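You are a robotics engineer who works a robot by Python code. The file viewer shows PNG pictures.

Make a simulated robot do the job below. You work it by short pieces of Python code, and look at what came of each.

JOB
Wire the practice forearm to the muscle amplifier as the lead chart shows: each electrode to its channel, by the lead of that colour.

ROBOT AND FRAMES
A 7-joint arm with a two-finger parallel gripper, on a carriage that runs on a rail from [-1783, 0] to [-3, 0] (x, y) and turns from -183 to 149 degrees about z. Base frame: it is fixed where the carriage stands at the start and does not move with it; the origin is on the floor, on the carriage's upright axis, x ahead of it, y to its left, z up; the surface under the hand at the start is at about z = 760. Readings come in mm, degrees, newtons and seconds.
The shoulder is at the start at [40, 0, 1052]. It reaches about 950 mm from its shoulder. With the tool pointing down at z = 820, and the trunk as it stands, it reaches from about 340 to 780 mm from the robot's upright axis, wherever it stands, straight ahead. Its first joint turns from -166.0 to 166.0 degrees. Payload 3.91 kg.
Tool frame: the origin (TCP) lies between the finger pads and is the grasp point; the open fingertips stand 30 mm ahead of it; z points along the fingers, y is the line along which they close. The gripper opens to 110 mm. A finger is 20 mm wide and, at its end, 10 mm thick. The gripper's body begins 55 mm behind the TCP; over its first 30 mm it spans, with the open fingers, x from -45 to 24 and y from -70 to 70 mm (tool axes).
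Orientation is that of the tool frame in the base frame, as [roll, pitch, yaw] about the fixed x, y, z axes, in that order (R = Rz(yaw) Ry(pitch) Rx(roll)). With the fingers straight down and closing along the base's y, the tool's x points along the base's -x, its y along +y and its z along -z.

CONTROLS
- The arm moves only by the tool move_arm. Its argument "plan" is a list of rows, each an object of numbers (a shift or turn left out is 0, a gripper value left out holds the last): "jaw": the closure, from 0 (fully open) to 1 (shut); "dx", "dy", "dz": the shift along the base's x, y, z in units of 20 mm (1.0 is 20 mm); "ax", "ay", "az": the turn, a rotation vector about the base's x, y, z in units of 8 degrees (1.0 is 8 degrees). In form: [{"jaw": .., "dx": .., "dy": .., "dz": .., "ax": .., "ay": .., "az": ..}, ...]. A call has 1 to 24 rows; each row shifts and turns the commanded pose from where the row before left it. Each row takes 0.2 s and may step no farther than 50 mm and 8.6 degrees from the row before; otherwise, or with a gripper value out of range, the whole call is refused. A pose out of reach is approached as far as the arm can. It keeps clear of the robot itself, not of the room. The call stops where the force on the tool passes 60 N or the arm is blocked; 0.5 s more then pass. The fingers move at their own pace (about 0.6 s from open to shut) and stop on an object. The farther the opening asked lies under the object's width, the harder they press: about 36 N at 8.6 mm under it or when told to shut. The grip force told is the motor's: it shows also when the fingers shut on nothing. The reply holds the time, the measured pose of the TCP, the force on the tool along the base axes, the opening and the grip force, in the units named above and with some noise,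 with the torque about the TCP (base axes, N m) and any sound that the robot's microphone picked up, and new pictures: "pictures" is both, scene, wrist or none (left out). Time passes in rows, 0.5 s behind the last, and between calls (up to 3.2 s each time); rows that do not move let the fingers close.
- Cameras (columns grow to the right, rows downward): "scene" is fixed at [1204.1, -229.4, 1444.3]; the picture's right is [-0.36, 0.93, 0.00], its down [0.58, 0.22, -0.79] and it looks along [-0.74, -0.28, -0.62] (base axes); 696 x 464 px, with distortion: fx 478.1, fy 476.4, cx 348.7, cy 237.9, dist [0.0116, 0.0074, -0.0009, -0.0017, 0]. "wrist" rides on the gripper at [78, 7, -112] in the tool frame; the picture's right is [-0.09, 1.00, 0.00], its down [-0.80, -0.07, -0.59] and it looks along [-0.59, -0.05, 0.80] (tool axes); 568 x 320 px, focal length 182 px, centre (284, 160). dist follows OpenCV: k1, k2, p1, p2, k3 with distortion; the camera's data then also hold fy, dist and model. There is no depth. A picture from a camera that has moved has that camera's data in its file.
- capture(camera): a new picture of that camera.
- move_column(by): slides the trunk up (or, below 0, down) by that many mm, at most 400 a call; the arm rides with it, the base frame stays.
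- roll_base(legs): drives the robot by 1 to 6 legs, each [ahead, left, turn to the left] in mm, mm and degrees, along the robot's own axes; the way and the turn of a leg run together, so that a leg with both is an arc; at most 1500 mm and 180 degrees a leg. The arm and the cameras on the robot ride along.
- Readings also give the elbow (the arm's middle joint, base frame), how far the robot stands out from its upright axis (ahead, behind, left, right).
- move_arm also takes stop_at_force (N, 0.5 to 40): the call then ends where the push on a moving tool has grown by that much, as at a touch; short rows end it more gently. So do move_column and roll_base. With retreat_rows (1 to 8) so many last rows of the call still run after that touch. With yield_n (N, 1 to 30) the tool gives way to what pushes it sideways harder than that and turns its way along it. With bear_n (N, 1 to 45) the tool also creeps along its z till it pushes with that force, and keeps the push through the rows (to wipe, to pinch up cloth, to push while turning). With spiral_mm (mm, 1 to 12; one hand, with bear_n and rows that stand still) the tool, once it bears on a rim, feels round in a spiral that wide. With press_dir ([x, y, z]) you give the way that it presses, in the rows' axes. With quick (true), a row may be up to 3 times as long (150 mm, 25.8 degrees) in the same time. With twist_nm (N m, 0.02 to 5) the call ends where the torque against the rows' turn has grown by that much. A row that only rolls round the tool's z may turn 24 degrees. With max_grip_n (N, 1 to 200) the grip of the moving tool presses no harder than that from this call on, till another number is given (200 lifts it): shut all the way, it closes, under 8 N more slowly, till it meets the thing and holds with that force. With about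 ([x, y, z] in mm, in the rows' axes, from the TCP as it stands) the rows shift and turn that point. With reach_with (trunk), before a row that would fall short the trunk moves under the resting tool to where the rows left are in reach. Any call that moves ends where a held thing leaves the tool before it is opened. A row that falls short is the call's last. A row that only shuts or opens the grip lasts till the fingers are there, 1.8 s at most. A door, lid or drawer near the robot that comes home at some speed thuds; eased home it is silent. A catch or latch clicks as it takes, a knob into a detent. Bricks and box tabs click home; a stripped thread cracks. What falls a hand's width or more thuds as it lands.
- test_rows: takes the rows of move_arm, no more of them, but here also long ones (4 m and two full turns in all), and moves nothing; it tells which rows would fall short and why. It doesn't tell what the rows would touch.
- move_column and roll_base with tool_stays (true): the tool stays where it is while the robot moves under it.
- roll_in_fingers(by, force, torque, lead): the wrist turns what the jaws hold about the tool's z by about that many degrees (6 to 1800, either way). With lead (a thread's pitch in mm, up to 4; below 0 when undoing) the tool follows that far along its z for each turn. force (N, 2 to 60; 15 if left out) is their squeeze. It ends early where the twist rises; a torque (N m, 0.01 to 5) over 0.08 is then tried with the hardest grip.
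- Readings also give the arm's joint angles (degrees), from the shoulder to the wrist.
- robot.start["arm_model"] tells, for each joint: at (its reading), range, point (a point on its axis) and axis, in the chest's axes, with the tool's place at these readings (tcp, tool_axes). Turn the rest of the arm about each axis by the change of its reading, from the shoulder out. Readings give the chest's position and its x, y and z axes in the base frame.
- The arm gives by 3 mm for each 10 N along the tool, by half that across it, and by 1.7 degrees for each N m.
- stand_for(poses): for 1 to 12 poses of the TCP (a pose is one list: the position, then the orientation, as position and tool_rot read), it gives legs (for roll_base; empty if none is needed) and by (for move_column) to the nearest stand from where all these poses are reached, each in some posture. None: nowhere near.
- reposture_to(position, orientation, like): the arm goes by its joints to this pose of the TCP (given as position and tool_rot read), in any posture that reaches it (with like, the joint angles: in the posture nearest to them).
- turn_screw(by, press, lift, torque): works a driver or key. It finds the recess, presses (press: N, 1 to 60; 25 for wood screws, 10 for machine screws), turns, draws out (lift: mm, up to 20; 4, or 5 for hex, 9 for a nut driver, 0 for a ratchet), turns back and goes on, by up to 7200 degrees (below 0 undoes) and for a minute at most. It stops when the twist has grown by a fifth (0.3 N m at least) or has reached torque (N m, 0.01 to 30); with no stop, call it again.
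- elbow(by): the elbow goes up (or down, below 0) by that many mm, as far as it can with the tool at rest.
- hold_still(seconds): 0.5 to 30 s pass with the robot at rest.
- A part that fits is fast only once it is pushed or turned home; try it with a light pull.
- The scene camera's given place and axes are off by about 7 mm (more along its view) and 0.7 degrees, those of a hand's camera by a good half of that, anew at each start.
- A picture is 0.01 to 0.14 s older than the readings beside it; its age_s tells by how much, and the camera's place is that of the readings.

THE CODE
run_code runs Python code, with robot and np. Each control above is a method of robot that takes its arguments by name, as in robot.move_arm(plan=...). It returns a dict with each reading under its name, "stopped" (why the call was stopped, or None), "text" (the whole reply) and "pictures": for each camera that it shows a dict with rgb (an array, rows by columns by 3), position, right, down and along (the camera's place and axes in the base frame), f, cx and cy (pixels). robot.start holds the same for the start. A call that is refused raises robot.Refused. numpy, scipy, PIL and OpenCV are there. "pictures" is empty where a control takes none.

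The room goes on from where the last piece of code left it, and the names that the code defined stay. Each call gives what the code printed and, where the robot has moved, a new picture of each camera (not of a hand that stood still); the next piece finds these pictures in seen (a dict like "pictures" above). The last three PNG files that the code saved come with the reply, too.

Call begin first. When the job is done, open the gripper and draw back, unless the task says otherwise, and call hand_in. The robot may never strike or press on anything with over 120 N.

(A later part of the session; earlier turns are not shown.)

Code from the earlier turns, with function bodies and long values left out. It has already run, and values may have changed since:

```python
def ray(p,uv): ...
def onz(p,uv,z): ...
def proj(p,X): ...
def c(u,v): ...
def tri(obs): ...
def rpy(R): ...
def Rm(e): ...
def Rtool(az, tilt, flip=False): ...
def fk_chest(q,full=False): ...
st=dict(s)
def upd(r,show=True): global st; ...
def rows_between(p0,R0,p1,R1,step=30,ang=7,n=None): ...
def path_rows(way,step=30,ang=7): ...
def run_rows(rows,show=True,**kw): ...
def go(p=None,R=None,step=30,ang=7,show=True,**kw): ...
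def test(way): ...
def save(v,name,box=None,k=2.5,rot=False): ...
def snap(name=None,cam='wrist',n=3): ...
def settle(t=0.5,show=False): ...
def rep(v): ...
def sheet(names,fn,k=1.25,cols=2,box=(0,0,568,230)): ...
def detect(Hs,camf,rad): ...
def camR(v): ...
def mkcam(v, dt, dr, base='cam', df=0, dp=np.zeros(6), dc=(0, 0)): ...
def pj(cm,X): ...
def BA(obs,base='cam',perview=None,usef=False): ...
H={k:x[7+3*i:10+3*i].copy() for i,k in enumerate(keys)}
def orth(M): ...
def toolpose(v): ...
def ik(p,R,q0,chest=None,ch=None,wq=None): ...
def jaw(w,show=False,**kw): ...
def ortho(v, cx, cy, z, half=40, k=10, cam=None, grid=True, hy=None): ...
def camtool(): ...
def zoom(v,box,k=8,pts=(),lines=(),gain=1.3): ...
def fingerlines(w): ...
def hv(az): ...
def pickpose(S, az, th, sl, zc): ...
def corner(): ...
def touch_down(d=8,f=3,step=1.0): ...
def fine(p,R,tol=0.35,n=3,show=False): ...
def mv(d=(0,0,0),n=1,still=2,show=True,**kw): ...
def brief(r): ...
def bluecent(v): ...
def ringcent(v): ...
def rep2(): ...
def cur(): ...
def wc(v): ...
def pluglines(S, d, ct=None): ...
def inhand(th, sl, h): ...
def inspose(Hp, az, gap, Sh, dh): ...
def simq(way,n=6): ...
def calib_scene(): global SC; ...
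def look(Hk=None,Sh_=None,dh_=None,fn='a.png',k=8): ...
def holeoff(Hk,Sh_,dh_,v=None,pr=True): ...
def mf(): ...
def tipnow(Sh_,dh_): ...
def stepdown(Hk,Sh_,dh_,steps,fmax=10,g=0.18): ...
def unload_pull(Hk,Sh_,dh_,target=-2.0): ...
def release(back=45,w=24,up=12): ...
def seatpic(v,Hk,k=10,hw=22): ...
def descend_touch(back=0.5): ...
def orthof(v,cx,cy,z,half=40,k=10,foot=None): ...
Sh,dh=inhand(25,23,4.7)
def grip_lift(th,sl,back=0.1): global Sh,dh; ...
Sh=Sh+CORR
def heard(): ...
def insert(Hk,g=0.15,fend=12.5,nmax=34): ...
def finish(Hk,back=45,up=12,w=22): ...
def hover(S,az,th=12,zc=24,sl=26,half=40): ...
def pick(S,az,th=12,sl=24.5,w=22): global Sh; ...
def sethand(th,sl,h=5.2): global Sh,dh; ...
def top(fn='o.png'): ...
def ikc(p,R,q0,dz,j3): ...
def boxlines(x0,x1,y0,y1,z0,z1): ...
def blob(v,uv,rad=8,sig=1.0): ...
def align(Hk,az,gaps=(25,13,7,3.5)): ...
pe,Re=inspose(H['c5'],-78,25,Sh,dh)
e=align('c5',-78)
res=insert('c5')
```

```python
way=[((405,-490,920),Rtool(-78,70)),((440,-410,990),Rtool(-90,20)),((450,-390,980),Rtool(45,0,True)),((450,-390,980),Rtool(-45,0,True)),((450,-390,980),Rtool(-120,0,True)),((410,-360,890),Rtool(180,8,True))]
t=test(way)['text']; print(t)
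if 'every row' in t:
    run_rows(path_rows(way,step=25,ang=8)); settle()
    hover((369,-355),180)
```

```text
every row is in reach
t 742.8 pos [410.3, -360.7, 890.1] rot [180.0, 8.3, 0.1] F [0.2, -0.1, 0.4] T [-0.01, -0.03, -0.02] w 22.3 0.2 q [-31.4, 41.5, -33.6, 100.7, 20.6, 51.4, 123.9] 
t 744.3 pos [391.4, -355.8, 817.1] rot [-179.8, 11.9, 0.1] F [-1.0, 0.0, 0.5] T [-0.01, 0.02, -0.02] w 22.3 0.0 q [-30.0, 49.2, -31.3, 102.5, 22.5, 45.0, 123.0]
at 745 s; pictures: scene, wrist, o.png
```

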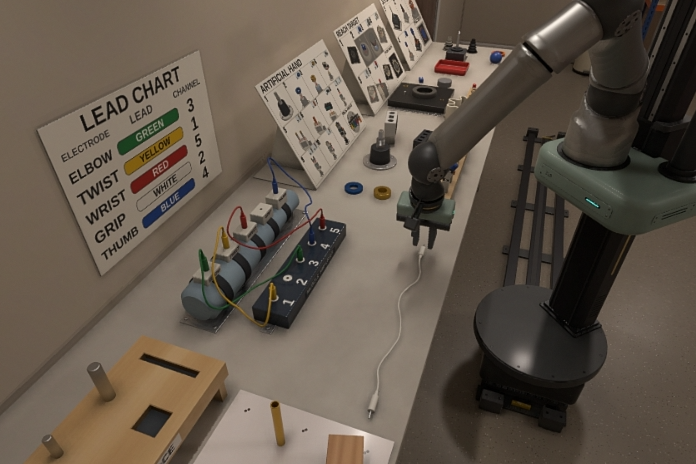

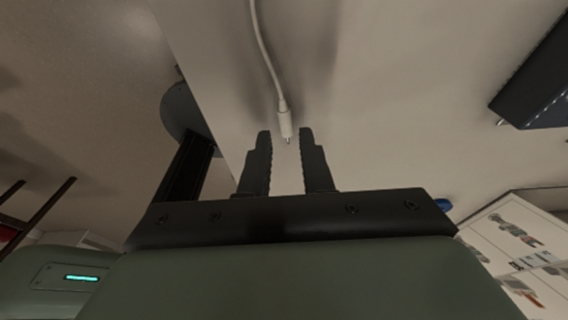

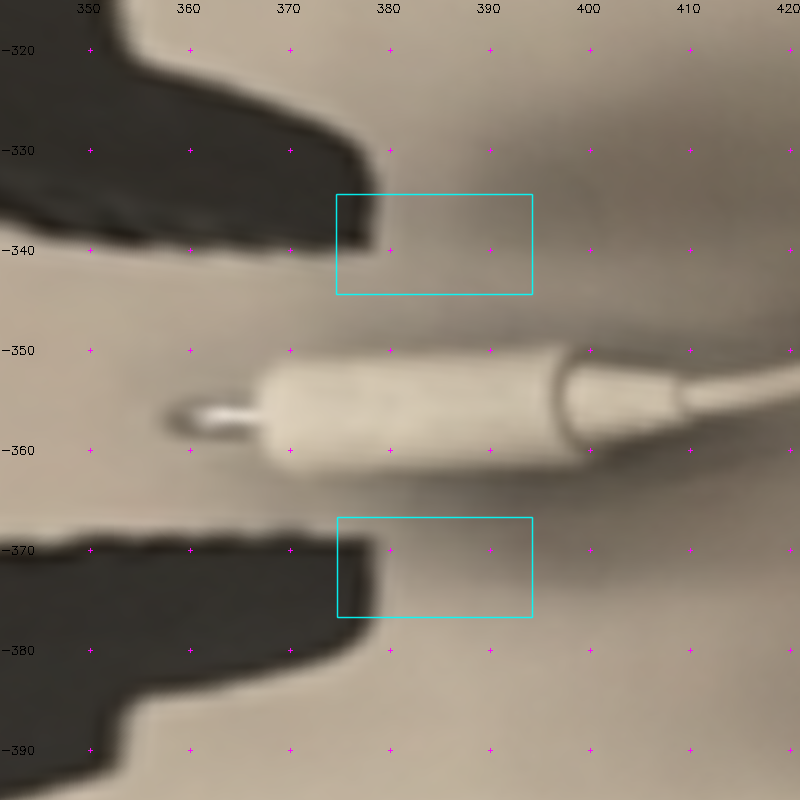

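```python
print(pick((371,-356.6),182.5,sl=24.5))
```

```text
t 750.1 pos [392.9, -357.7, 791.2] rot [180.0, 11.9, 2.8] F [-0.2, -0.4, 1.0] T [0.03, 0.02, -0.04] w 22.3 0.0 q [-29.1, 51.7, -29.7, 102.0, 22.9, 42.0, 120.9] ["stopped in row 7: the force on the tool changed by as much as was asked; the commanded pose now lies on the row's line, as far along as the tool got"]
touch: corner z 759.81 F [-0.08  0.2   2.84]
clear: F [ 0.14 -0.2   0.08] corner [ 396.32 -355.89  759.77]
t 753.4 pos [393.1, -355.6, 791.8] rot [179.9, 11.9, 2.1] F [0.1, -0.2, -1.0] T [0.02, 0.04, -0.01] w 10.3 36.1 q [-29.2, 51.8, -29.8, 101.9, 23.1, 42.2, 121.3] ['mean force: [0.15, 0.08, 0.22]']
t 753.9 pos [393.1, -355.5, 791.8] rot [179.9, 11.9, 2.2] F [-0.2, 0.2, 0.3] T [-0.01, 0.0, -0.01] w 10.3 35.8 q [-29.2, 51.8, -29.8, 101.9, 23.1, 42.2, 121.3] ['mean force: [-0.01, -0.24, -0.11]']
t 754.8 pos [393.7, -355.0, 793.9] rot [179.8, 11.9, 2.1] F [-0.3, -0.1, -1.2] T [0.01, -0.03, 0.0] w 10.3 36.0 q [-29.4, 51.4, -30.0, 102.0, 22.9, 42.6, 121.4] ['mean force: [-0.11, -0.32, -0.23]']
t 756.1 pos [393.2, -357.6, 813.8] rot [179.9, 11.9, 2.2] F [0.2, -0.3, -0.4] T [0.03, -0.02, -0.03] w 10.3 35.9 q [-30.0, 49.4, -31.0, 102.4, 22.1, 44.2, 121.6] ['mean force: [-0.18, -0.06, -0.56]']
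True
at 756 s; pictures: scene, wrist, a.png
```

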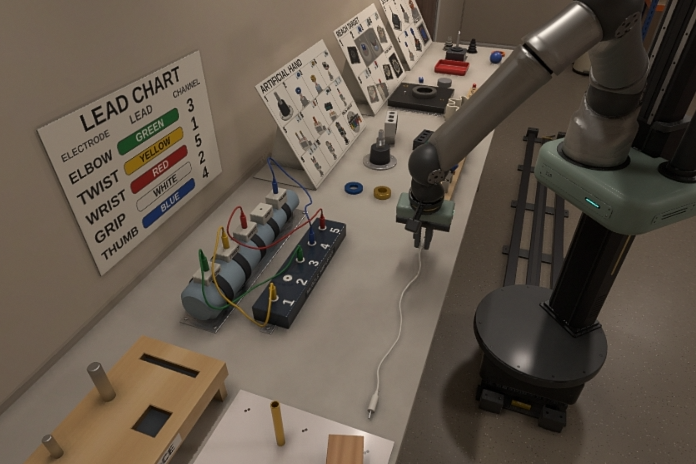

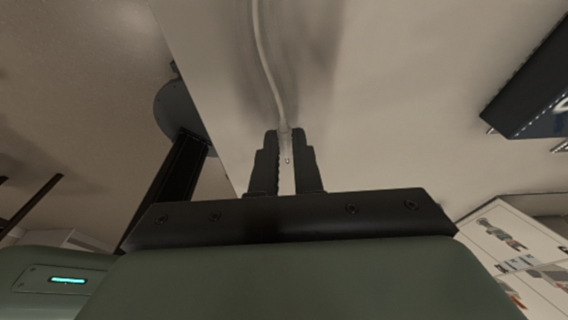

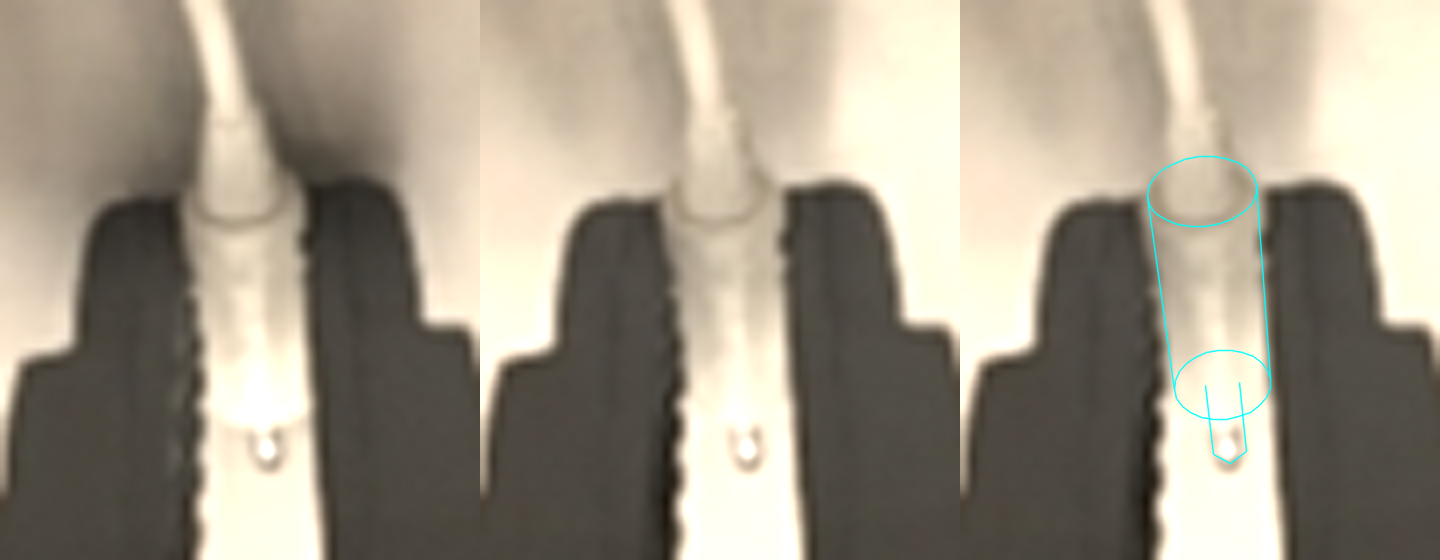

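```python
sethand(12,25.3)
pe,Re=inspose(H['e4'],-45,25,Sh,dh); print(pe)
way=[((420,-362,900),Rtool(0,0)),((470,-375,1030),Rtool(0,25)),((480,-390,1130),Rtool(-4,42)),((460,-400,1195),Rtool(-8,46)),((415,-415,1195),Rtool(-10,46)),
     ((415,-420,1135),Rtool(-12,48)),((415,-500,1095),Rtool(-18,60)),((425,-590,1030),Rtool(-28,72)),((450,-668,975),Rtool(-42,78)),(pe,Re),(pe-[0,0,44],Re)]
t=test(way)['text']; print(t); simq(way[4:],2)
if 'every row' in t:
    run_rows(path_rows(way[:5],step=9,ang=3)); settle(2.5)
    run_rows(path_rows(way[5:9],step=9,ang=3)); settle(1.0); top()
```

```text
[ 458.76 -683.1   917.46]
every row is in reach
  q [-17.36   7.92 -30.91 102.94  52.29  48.23 103.55] 0.0
  q [-15.08  10.9  -29.22 110.36  64.99  41.93  90.16] 0.0
  q [ -5.47  22.24 -27.16 108.75  95.42  45.96  64.43] 0.0
  q [ -0.23  38.55 -25.42 102.37 125.84  52.58  45.49] 0.0
  q [ -1.12  52.63 -25.26  90.31 151.06  48.38  37.  ] 0.0
  q [ -1.26  60.6  -24.85  85.23 159.    48.31  33.57] 0.0
  q [ -0.78  65.75 -24.29  83.06 161.9   50.68  31.73] 0.0
t 768.1 pos [416.9, -415.0, 1193.5] rot [-179.8, -45.7, -9.8] F [1.3, 0.5, -0.5] T [0.01, 0.0, -0.04] w 10.3 36.2 q [-11.1, 7.6, -23.7, 102.9, 50.7, 47.6, 104.6] 
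t 779.8 pos [449.6, -668.5, 976.0] rot [179.4, -78.2, -41.8] F [0.3, 0.0, -0.5] T [-0.04, -0.04, 0.0] w 10.3 36.2 q [3.3, 51.1, -18.4, 90.4, 151.2, 46.2, 31.6]
at 781 s; pictures: scene, wrist, o.png
```

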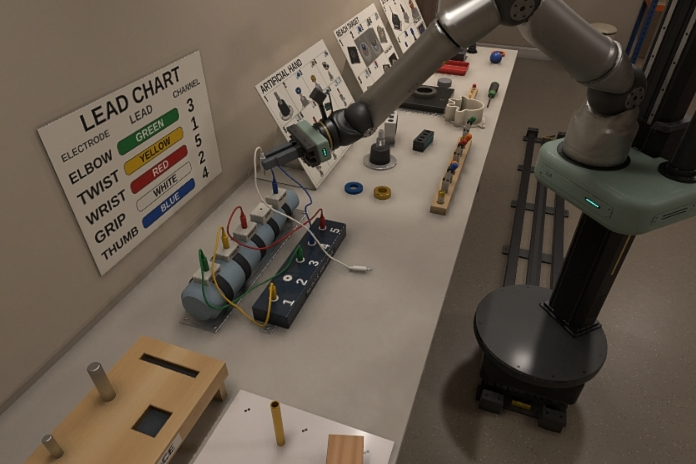

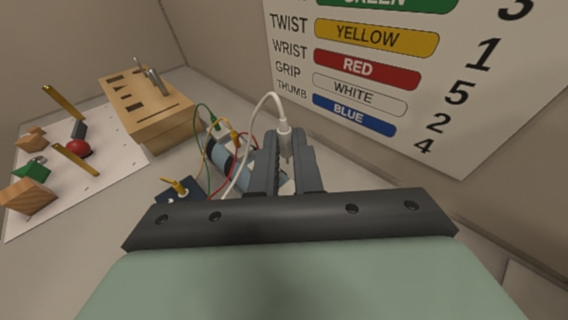

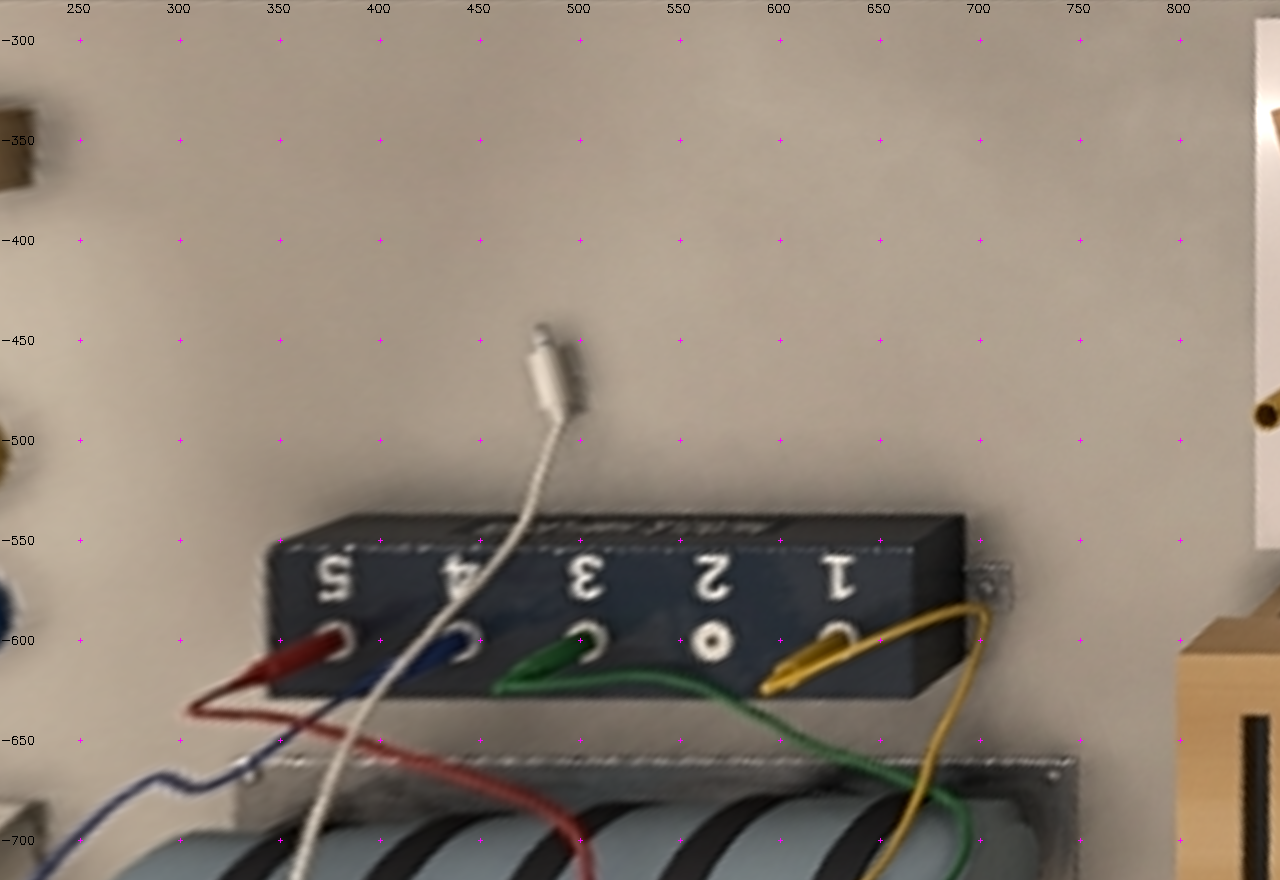

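```python
go(pe,Re,step=6,ang=2,stop_at_force=4)
if not st['stopped']:
    e=align('e4',-45); print(e); brief(st)
v=look('e4',Sh,dh)
```

```text
t 783.6 pos [459.8, -683.8, 916.7] rot [179.5, -78.0, -44.4] F [0.1, 0.4, 0.1] T [-0.01, 0.01, 0.02] w 10.3 35.9 q [2.6, 59.4, -18.9, 85.0, 158.1, 47.0, 28.9] 
hole px [288.15 178.4 ] score 20.9 seen-map [0.35 0.58] hole-tip seen [  0.28   0.91 -24.72] map [ -0.07   0.33 -24.72]
hole px [289.09 171.78] score 17.1 seen-map [0.18 0.6 ] hole-tip seen [ -0.51  -0.66 -14.07] map [ -0.69  -1.25 -14.07]
hole px [287.41 167.07] score 16.2 seen-map [0.24 0.61] hole-tip seen [-0.09  0.57 -5.59] map [-0.33 -0.04 -5.59]
hole px [287.68 164.78] score 9.5 seen-map [-0.29  0.86] hole-tip seen [ 0.51 -0.66 -3.65] map [ 0.8  -1.52 -3.65]
[ 0.67 -0.74 -3.65]
t 788.6 pos [457.7, -681.1, 895.3] rot [179.6, -77.9, -44.9] F [0.8, -0.2, 1.1] T [-0.01, -0.01, 0.0] w 10.3 35.6 q [2.4, 61.6, -18.7, 84.8, 160.4, 48.3, 27.3] ['mean force: [-0.04, -0.23, 0.05]']
tip [ 475.71 -699.34  861.61] dir [-0. -0. -1.] ('tip-hole', array([-0.8 ,  1.52,  3.65]))
at 789 s; pictures: scene, wrist, a.png
```

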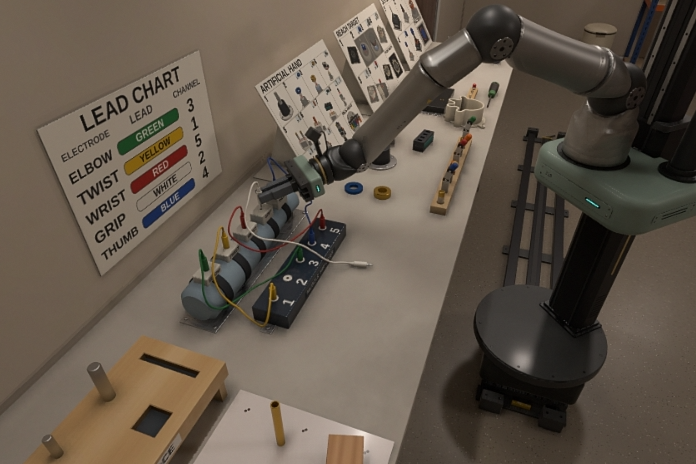

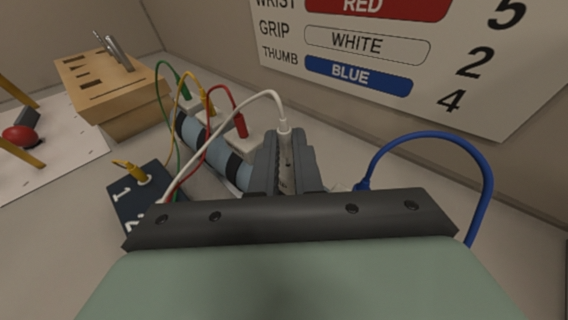

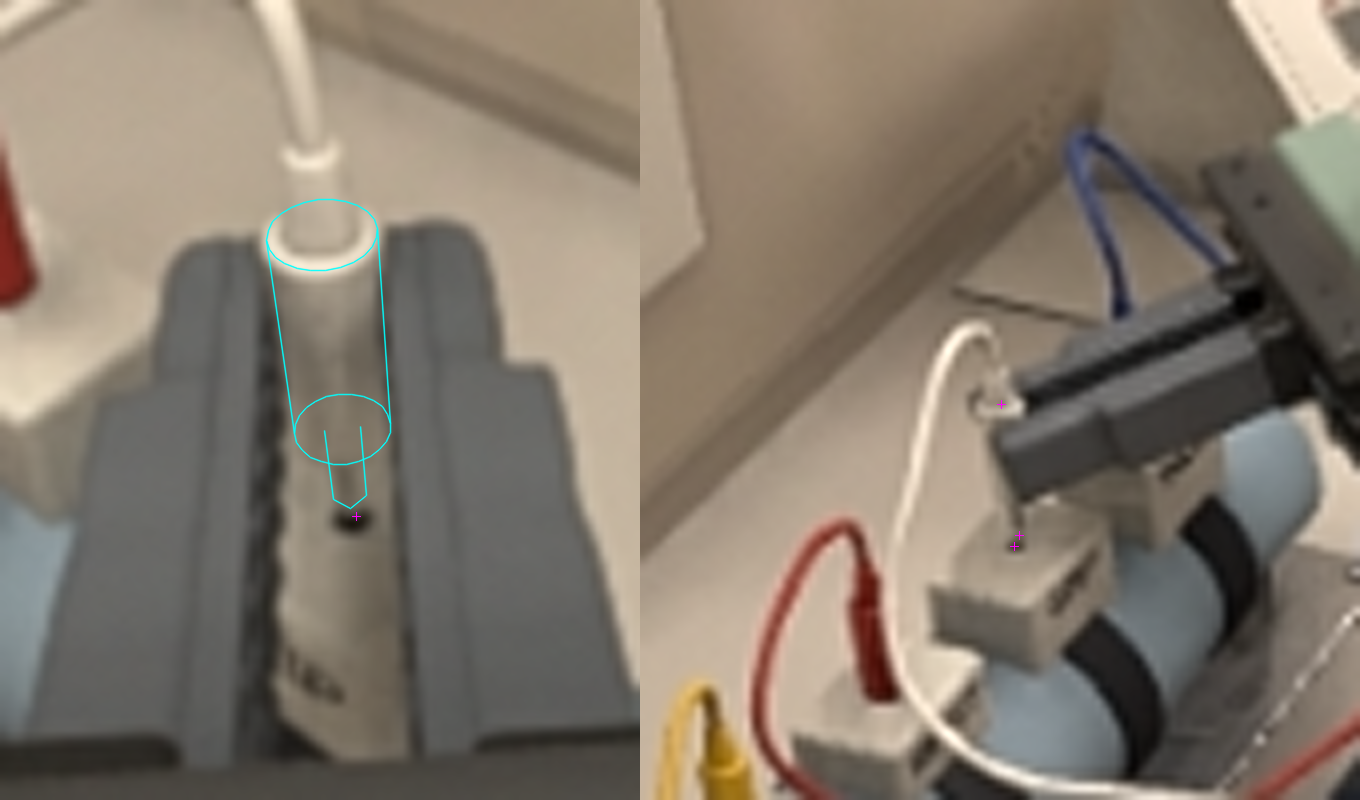

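```python
mv((0.4,-0.4,0),show=False)
res=insert('e4'); print(res)
if res=='home': finish('e4',back=25,up=30)
else: v=look('e4',Sh,dh)
```

```text
0 tip-hole [-0.13  0.68  3.24] F [ 0.2   0.25 -0.19] w 10.3  
1 tip-hole [-0.9   0.27  1.68] F [-0.29  0.55 -0.98] w 10.3  
2 tip-hole [-1.32  0.    0.36] F [-0.4  -0.07 -0.22] w 10.3  
3 tip-hole [0.13 0.56 0.67] F [-0.49  0.13 -0.31] w 10.3  
4 tip-hole [ 0.1   0.13 -1.81] F [ 0.32  0.32 -0.28] w 10.3  
5 tip-hole [-0.37  0.44 -3.18] F [ 0.07 -0.03  0.17] w 10.3  
6 tip-hole [ 0.57  1.13 -3.03] F [0.71 0.21 1.56] w 10.3  
7 tip-hole [ 0.42  1.12 -3.7 ] F [-0.17 -0.56  1.81] w 10.3  
8 tip-hole [ 0.08  0.34 -3.37] F [-0.06 -0.07  2.18] w 10.3  
9 tip-hole [ 0.69  0.53 -6.76] F [0.59 1.58 2.54] w 10.3  
10 tip-hole [ 0.39  0.62 -7.29] F [0.59 0.42 2.17] w 10.3  
11 tip-hole [ 0.23  1.09 -7.01] F [1.27 0.22 2.52] w 10.3  
12 tip-hole [ 0.61  0.42 -8.37] F [0.27 0.13 3.5 ] w 10.3  
13 tip-hole [ 0.59  1.03 -8.16] F [1.18 0.62 5.28] w 10.3  
14 tip-hole [ 0.74  1.25 -8.61] F [0.4  0.62 5.15] w 10.3  
15 tip-hole [ 0.07  1.22 -8.35] F [-0.09  0.39  6.8 ] w 10.3  
16 tip-hole [ 0.06  1.14 -8.37] F [-0.14  0.94  7.65] w 10.3  
17 tip-hole [ 0.58  0.32 -9.35] F [-1.56  0.43  8.41] w 10.3  
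18 tip-hole [  0.83   0.31 -11.35] F [-0.24  1.04  7.53] w 10.3  
19 tip-hole [  0.44   0.42 -12.09] F [-0.25  0.37  6.98] w 10.3  ['heard: snap']
20 tip-hole [  0.4    0.41 -12.17] F [-0.3   1.07  6.85] w 10.3  
21 tip-hole [  0.04   0.6  -12.82] F [-0.36  0.84  7.  ] w 10.3  
22 tip-hole [  0.09   0.37 -13.49] F [0.17 1.19 8.09] w 10.3  
23 tip-hole [  0.28   0.24 -13.51] F [-0.94  1.19 10.11] w 10.3  
home
pull: depth before -13.5 now [ -0.     0.68 -13.86] F [-0.91 -0.97 -3.99]
press: [ -0.15   0.25 -13.47] F [-0.98  0.13  4.06]
t 818.5 pos [441.4, -664.9, 911.9] rot [-179.0, -77.9, -46.2] F [-0.6, -0.3, 0.2] T [-0.02, 0.0, -0.01] w 22.3 0.0 q [2.8, 57.4, -18.3, 90.9, 159.2, 50.4, 26.6] ['mean force: [-0.38, 0.33, -0.03]']
at 819 s; pictures: scene, wrist, a.png
```

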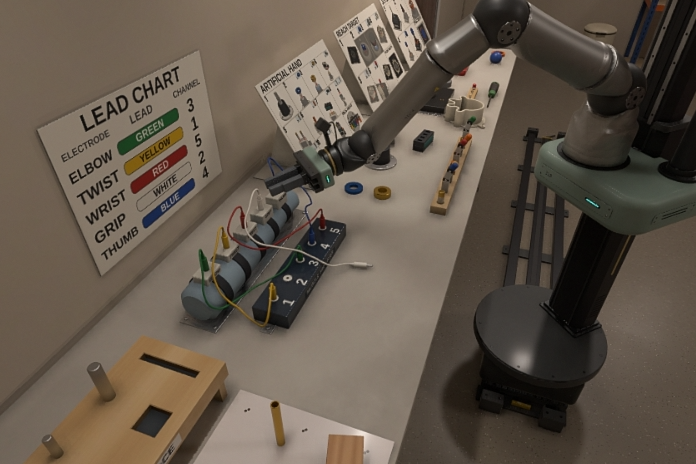

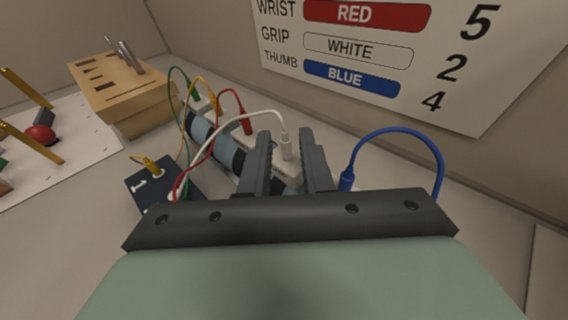

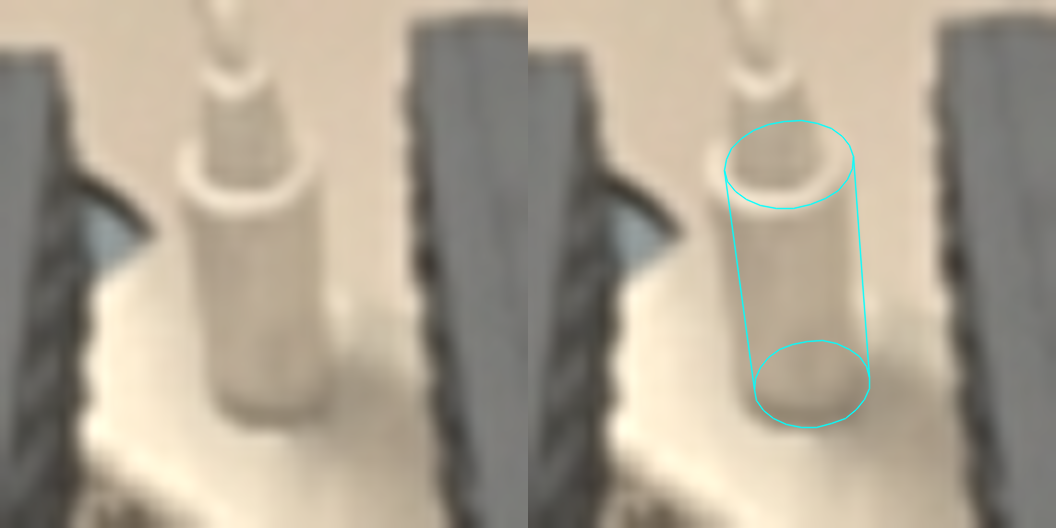

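```python
p,R=cur(); go(p+[-6,8,85],R,step=8,stop_at_force=4)
way=[((440,-600,1020),Rtool(-32,70)),((460,-440,1010),Rtool(0,0)),((460,-420,990),Rtool(90,0)),((480,-410,970),Rtool(0,0,True)),((480,-430,910),Rtool(100,5,True))]
t=test(way)['text']; print(t); simq(way,3)
if 'every row' in t and not st['stopped']:
    run_rows(path_rows(way,step=25,ang=8)); settle()
    hover((478,-453),105,zc=36)
```

```text
t 822.3 pos [435.1, -657.7, 996.0] rot [-178.9, -77.8, -46.2] F [0.2, 0.3, 0.4] T [0.02, 0.03, 0.02] w 22.3 0.0 q [2.7, 46.7, -18.3, 95.1, 154.0, 44.7, 29.5] 
every row is in reach
  q [  4.85  38.43 -15.59 100.25 128.56  42.79  41.59] 0.0
  q [-32.75  46.66 -52.56  79.18  37.34  72.22 112.17] 0.0
  q [-24.88  39.39 -32.96  84.07  22.75  63.27  31.98] 0.0
  q [-13.41  38.53 -12.11  83.07   8.75  59.33 -46.2 ] 0.0
  q [   4.68   46.93   12.43   78.24   -6.87   59.62 -137.71] 0.0
t 833.8 pos [482.4, -428.5, 908.5] rot [179.8, 5.1, -79.7] F [0.0, 0.2, 0.8] T [-0.03, 0.0, 0.03] w 22.3 0.1 q [12.9, 49.2, 26.5, 78.1, -19.0, 61.4, -130.1] 
t 835.6 pos [484.1, -475.8, 828.8] rot [179.8, 11.8, -75.0] F [0.1, 0.0, -0.5] T [-0.02, -0.01, 0.02] w 22.3 0.1 q [13.5, 64.9, 26.8, 61.0, -19.7, 68.9, -140.7]
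at 836 s; pictures: scene, wrist, o.png
```

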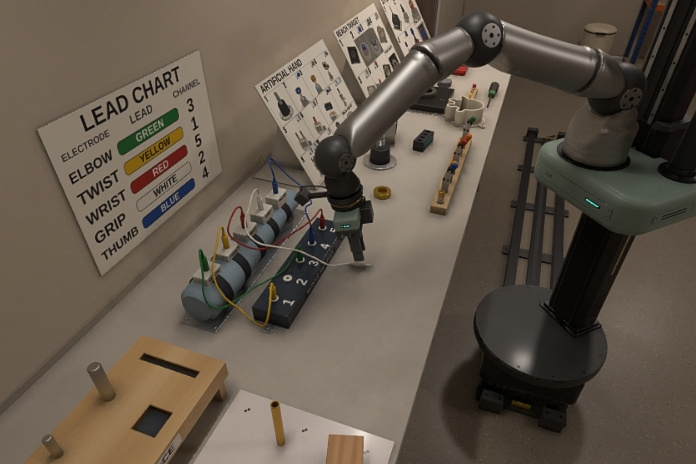

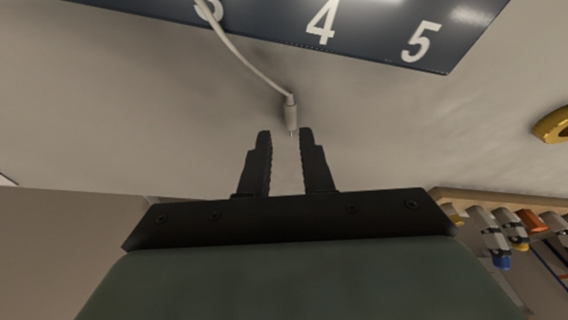

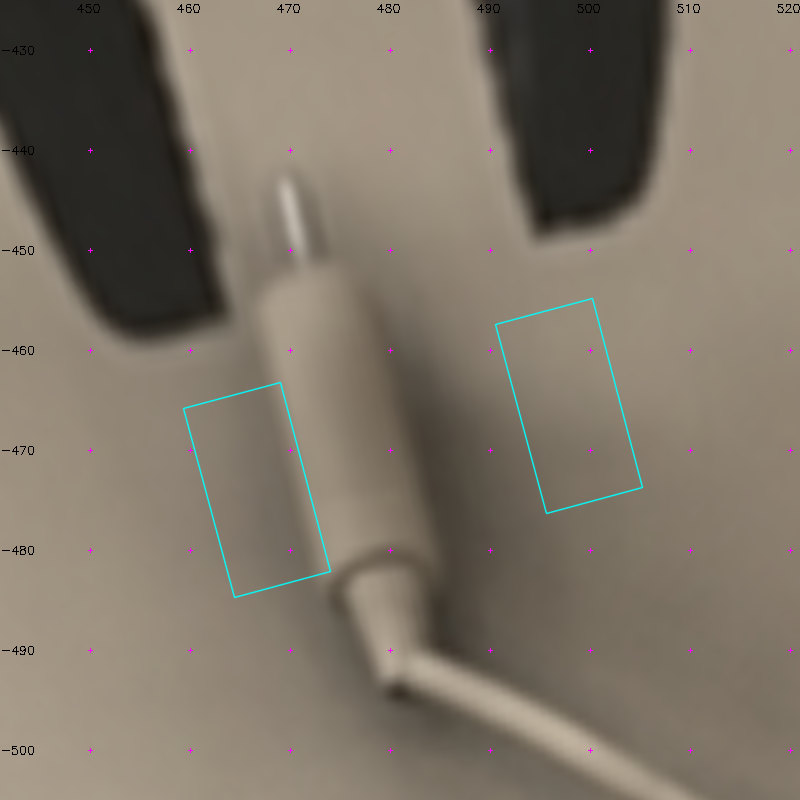

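```python
print(pick((472.7,-455),104,sl=24.5))
```

```text
t 841.8 pos [477.7, -474.9, 790.7] rot [179.9, 11.8, -76.0] F [-0.4, 0.8, 0.5] T [-0.02, -0.03, 0.03] w 22.3 0.0 q [13.8, 67.5, 25.9, 62.1, -20.2, 65.1, -140.0] ["stopped in row 10: the force on the tool changed by as much as was asked; the commanded pose now lies on the row's line, as far along as the tool got"]
touch: corner z 758.96 F [-0.51  0.26  2.78]
clear: F [0.08 0.03 0.15] corner [ 478.17 -478.84  759.17]
t 846.0 pos [477.8, -474.9, 790.7] rot [179.9, 11.8, -76.0] F [-0.2, -0.6, 0.1] T [0.01, 0.0, 0.02] w 10.7 36.1 q [13.7, 67.5, 25.9, 62.1, -20.2, 65.2, -140.0] ['mean force: [0.13, 0.03, -0.08]']
t 846.5 pos [477.7, -474.9, 790.7] rot [179.9, 11.8, -76.0] F [0.1, 0.0, 0.3] T [0.0, 0.01, -0.02] w 10.7 36.4 q [13.8, 67.5, 25.9, 62.1, -20.2, 65.2, -140.0] ['mean force: [0.1, -0.19, 0.17]']
t 847.4 pos [477.7, -474.6, 795.2] rot [179.9, 11.8, -76.0] F [0.0, 0.2, 0.2] T [-0.02, 0.0, -0.01] w 10.7 36.1 q [13.8, 67.2, 26.0, 62.2, -20.1, 65.4, -140.0] ['mean force: [0.25, 0.02, 0.11]']
t 848.7 pos [477.0, -474.7, 813.0] rot [179.9, 11.8, -76.0] F [0.0, -0.1, 1.2] T [-0.01, -0.02, 0.02] w 10.7 36.0 q [14.0, 65.5, 26.4, 62.6, -19.8, 66.7, -139.9] ['mean force: [-0.38, 0.11, 0.1]']
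True
at 849 s; pictures: scene, wrist, a.png
```

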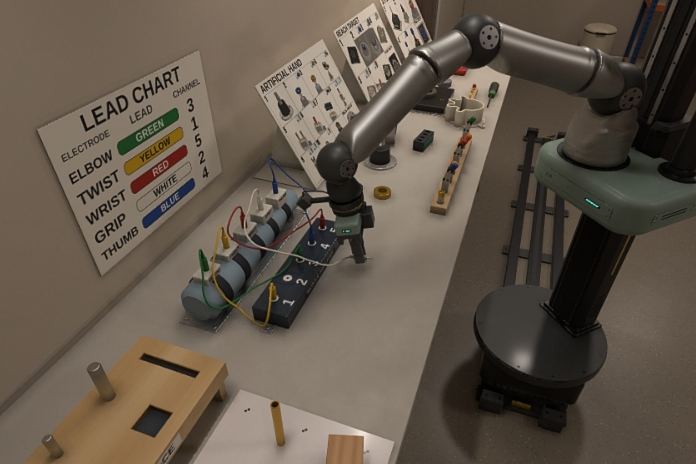

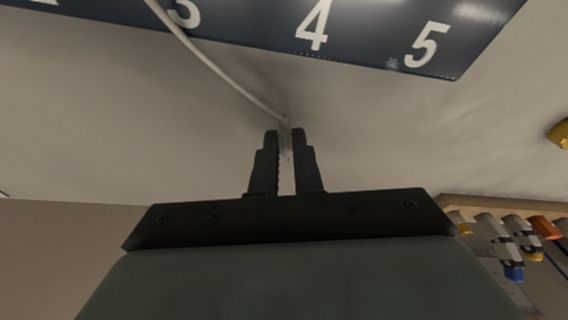

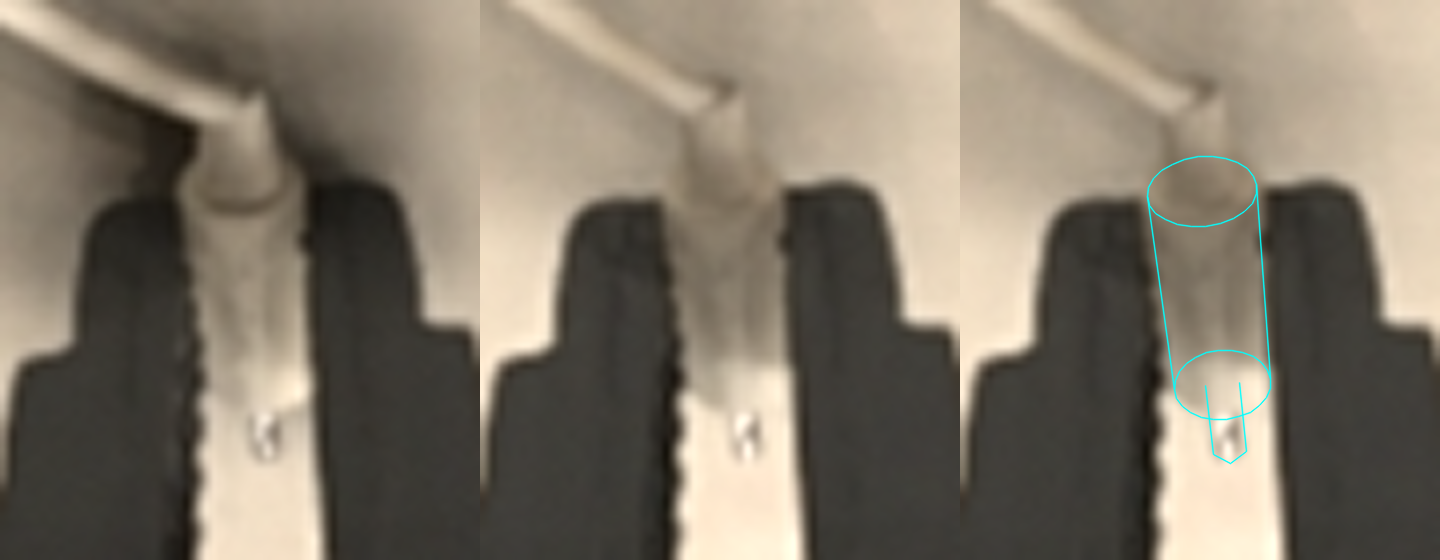

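```python
sethand(12,24.0)
pe,Re=inspose(H['c2'],-75,25,Sh,dh); print(pe)
way=[((490,-480,900),Rtool(100,0,True)),((520,-505,990),Rtool(-85,30)),((570,-550,1000),Rtool(-82,68)),((600,-590,960),Rtool(-78,78)),((598,-590,905),Re),((592,-560,890),Re),(pe,Re),(pe-[0,0,44],Re)]
t=test(way)['text']; print(t); simq(way,3)
if 'every row' in t: run_rows(path_rows(way[:6],step=10,ang=4)); settle(1.0); v=look('c2',Sh,dh)
```

```text
[ 590.69 -559.16  853.79]
every row is in reach
  q [  12.19   53.18   24.22   70.71  -22.15   60.58 -131.39] 0.0
  q [  -1.66   41.51    9.83   78.43  -40.57   46.24 -107.65] 0.0
  q [-23.71  49.82 -17.61  80.58 -87.94  36.13 -55.43] 0.0
  q [ -23.54   61.78  -22.34   71.49 -103.23   36.68  -38.71] 0.0
  q [ -23.14   66.63  -22.66   72.12 -112.47   36.69  -27.65] 0.0
  q [ -25.82   65.7   -22.28   77.69 -114.43   39.94  -23.3 ] 0.0
  q [ -25.42   69.78  -21.78   75.86 -115.27   41.38  -20.76] 0.0
  q [ -24.75   75.22  -21.14   72.23 -115.33   42.81  -19.03] 0.0
t 858.7 pos [591.7, -560.5, 888.2] rot [179.5, -77.9, -74.9] F [-0.7, -0.8, -1.0] T [0.0, 0.02, 0.0] w 10.7 35.3 q [-29.9, 67.8, -29.4, 77.1, -110.2, 35.8, -21.5] 
tip [ 597.95 -585.16  855.98] dir [-0.  0. -1.] ('tip-hole', array([ 0.76, -1.74, 60.39]))
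at 860 s; pictures: scene, wrist, a.png
```

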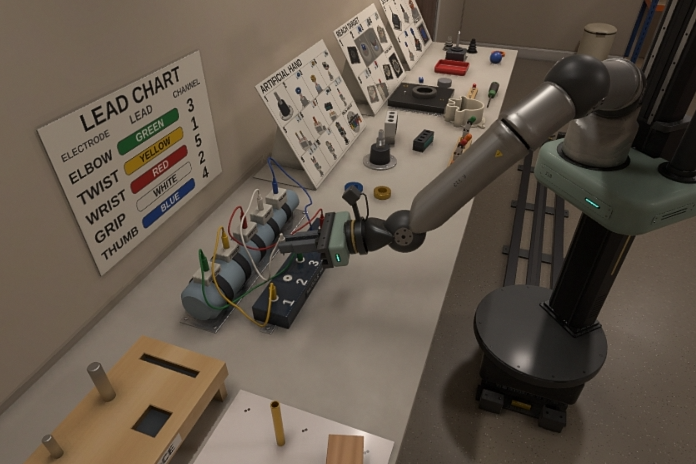

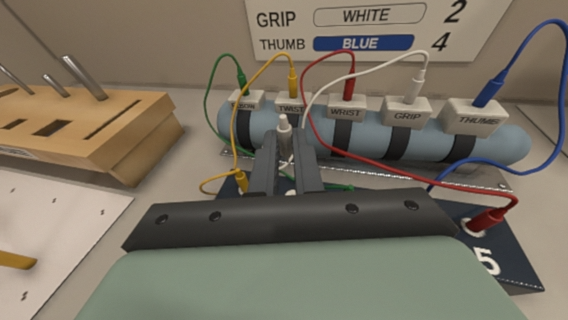

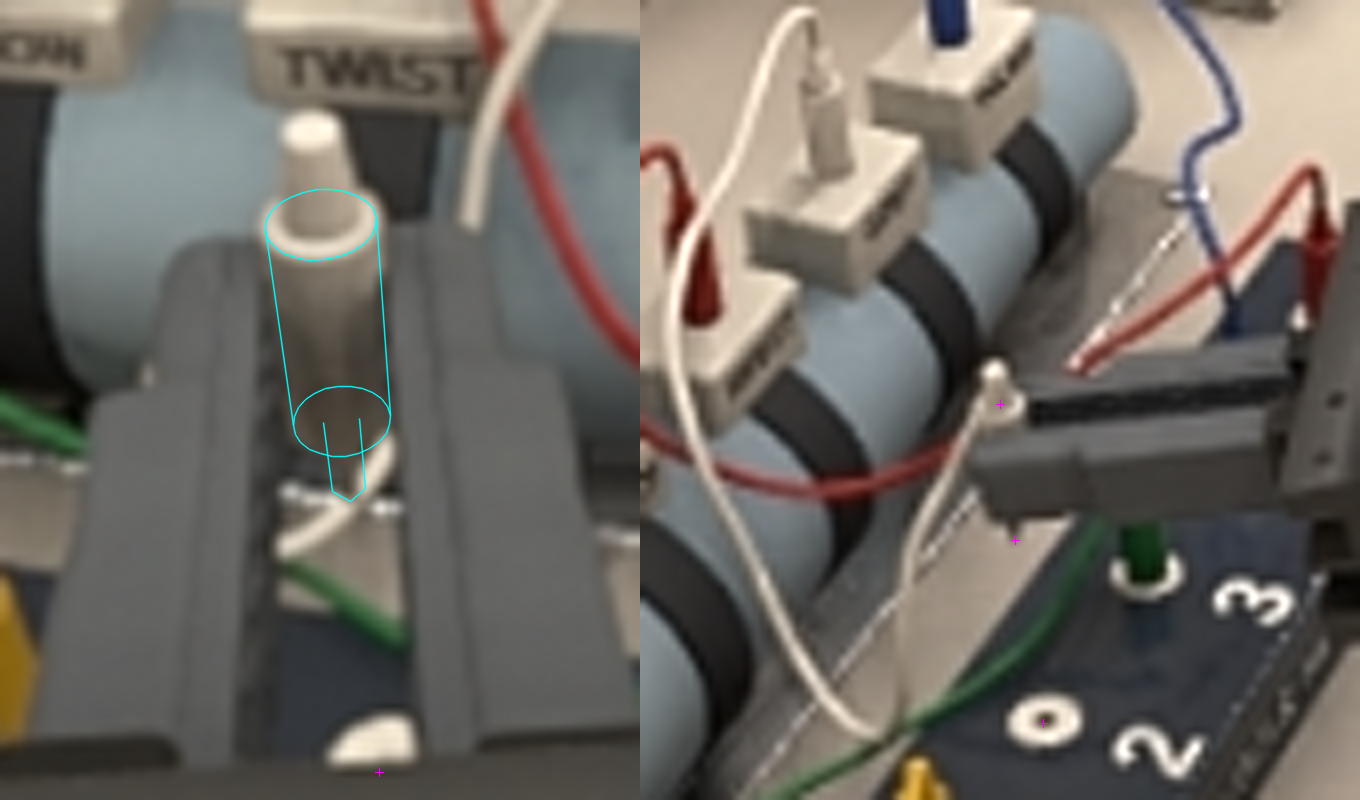

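```python
e=align('c2',-75); print(e); brief(st)
v=look('c2',Sh,dh)
```

```text
hole px [290.17 176.77] score 21.9 seen-map [-0.8  -0.71] hole-tip seen [ -1.16  -1.2  -25.15] map [ -0.36  -0.49 -25.15]
hole px [288.23 170.79] score 15.2 seen-map [-0.63 -0.73] hole-tip seen [ -0.15   0.24 -13.07] map [  0.49   0.97 -13.07]
hole px [287.94 167.16] score 13.7 seen-map [ 0.02 -0.35] hole-tip seen [-0.3   0.47 -6.94] map [-0.32  0.83 -6.94]
hole px [287.56 164.59] score 11.4 seen-map [-0.57 -0.13] hole-tip seen [-0.04 -0.01 -3.62] map [ 0.53  0.13 -3.62]
[-0.01 -0.15 -3.62]
t 865.5 pos [590.3, -558.9, 831.8] rot [179.9, -78.5, -74.7] F [-1.1, 0.0, -0.2] T [0.0, 0.0, -0.01] w 10.7 36.1 q [-29.2, 74.4, -28.6, 74.1, -112.2, 38.3, -16.7] ['mean force: [0.03, 0.41, 0.3]']
tip [ 596.67 -583.54  799.21] dir [ 0.   -0.01 -1.  ] ('tip-hole', array([-0.53, -0.13,  3.62]))
at 866 s; pictures: scene, wrist, a.png
```

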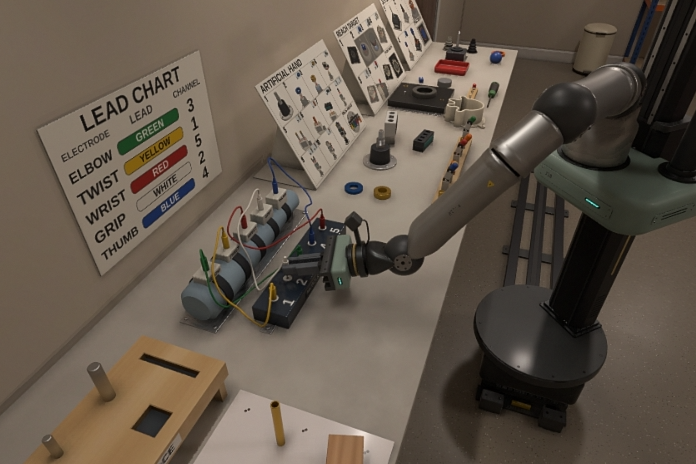

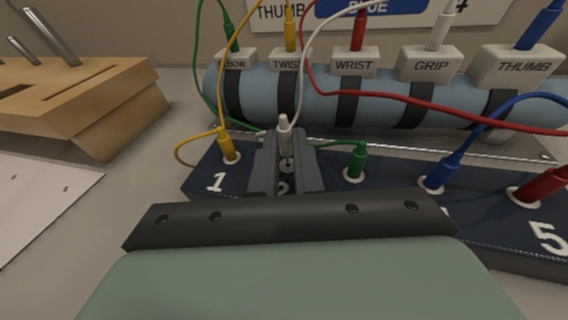

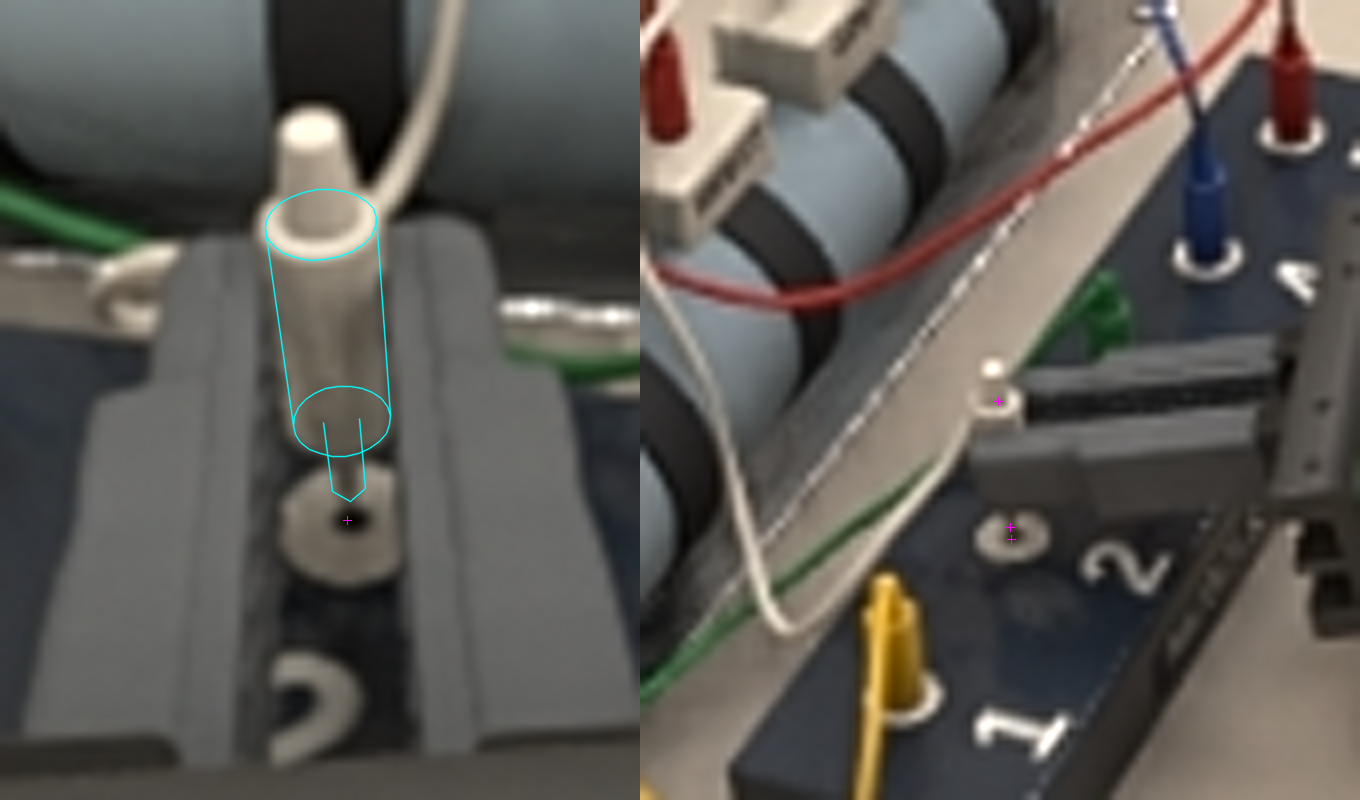

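```python
res=insert('c2'); print(res)
if res=='home': finish('c2',back=50,up=16)
else: v=look('c2',Sh,dh)
```

```text
0 tip-hole [-0.16 -0.8   3.24] F [-0.27 -0.1   0.13] w 10.7  
1 tip-hole [-0.33 -0.25  1.41] F [0.13 0.08 0.32] w 10.7  
2 tip-hole [-0.63  0.43  0.91] F [-0.24  0.32  0.06] w 10.7  
3 tip-hole [ 0.16 -0.64 -0.36] F [0.31 0.31 0.15] w 10.7  
4 tip-hole [ 0.16 -0.56 -0.25] F [0.33 0.1  0.41] w 10.7  
5 tip-hole [-0.48  0.34 -2.05] F [-0.4   0.73  0.68] w 10.7  
6 tip-hole [-0.48  0.33 -2.15] F [-1.44  0.24  0.53] w 10.7  
7 tip-hole [-0.63 -0.51 -3.01] F [-0.13  0.29  1.88] w 10.7  
8 tip-hole [-0.85  0.12 -4.41] F [0.52 0.03 3.22] w 10.7  
9 tip-hole [-0.82 -0.07 -6.32] F [-0.01 -0.28  2.31] w 10.7  
10 tip-hole [-0.75 -0.05 -6.84] F [0.33 0.05 2.12] w 10.7  
11 tip-hole [-0.35  0.4  -7.22] F [-0.08  0.2   2.92] w 10.7  
12 tip-hole [-0.29  0.42 -7.56] F [-0.36  0.04  4.08] w 10.7  
13 tip-hole [-0.52  0.37 -7.19] F [0.23 0.41 4.5 ] w 10.7  
14 tip-hole [-0.31 -0.   -8.07] F [1.17 0.7  5.59] w 10.7  
15 tip-hole [-0.1   0.06 -8.64] F [0.86 0.59 6.65] w 10.7  
16 tip-hole [-1.18 -0.04 -9.24] F [0.54 1.28 8.24] w 10.7  
17 tip-hole [-0.96  0.04 -9.94] F [-1.93  3.2   9.29] w 10.7  
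18 tip-hole [ -0.62   0.83 -12.34] F [-1.4   0.92  6.75] w 10.7  
19 tip-hole [ -0.58   0.72 -12.05] F [ 2.17 -0.7   6.91] w 10.7  
20 tip-hole [ -0.07   0.79 -13.8 ] F [-0.6   0.32  6.9 ] w 10.7  ['heard: snap']
21 tip-hole [  0.11   0.84 -13.68] F [ 0.6  -1.87  7.14] w 10.7  
22 tip-hole [ -0.31   0.53 -13.69] F [-1.2   0.84  9.58] w 10.7  
home
pull: depth before -13.7 now [ -0.5    0.94 -13.54] F [ 0.25 -0.13 -2.48]
press: [ -0.49   0.4  -13.5 ] F [-0.31  0.31  4.08]
t 893.2 pos [576.6, -511.3, 837.8] rot [179.7, -78.3, -74.6] F [0.7, 0.1, 0.0] T [0.01, -0.02, 0.01] w 21.8 0.2 q [-34.3, 70.1, -28.2, 84.4, -113.7, 41.9, -12.2] ['mean force: [0.0, 0.25, 0.48]']
at 893 s; pictures: scene, wrist, a.png
```

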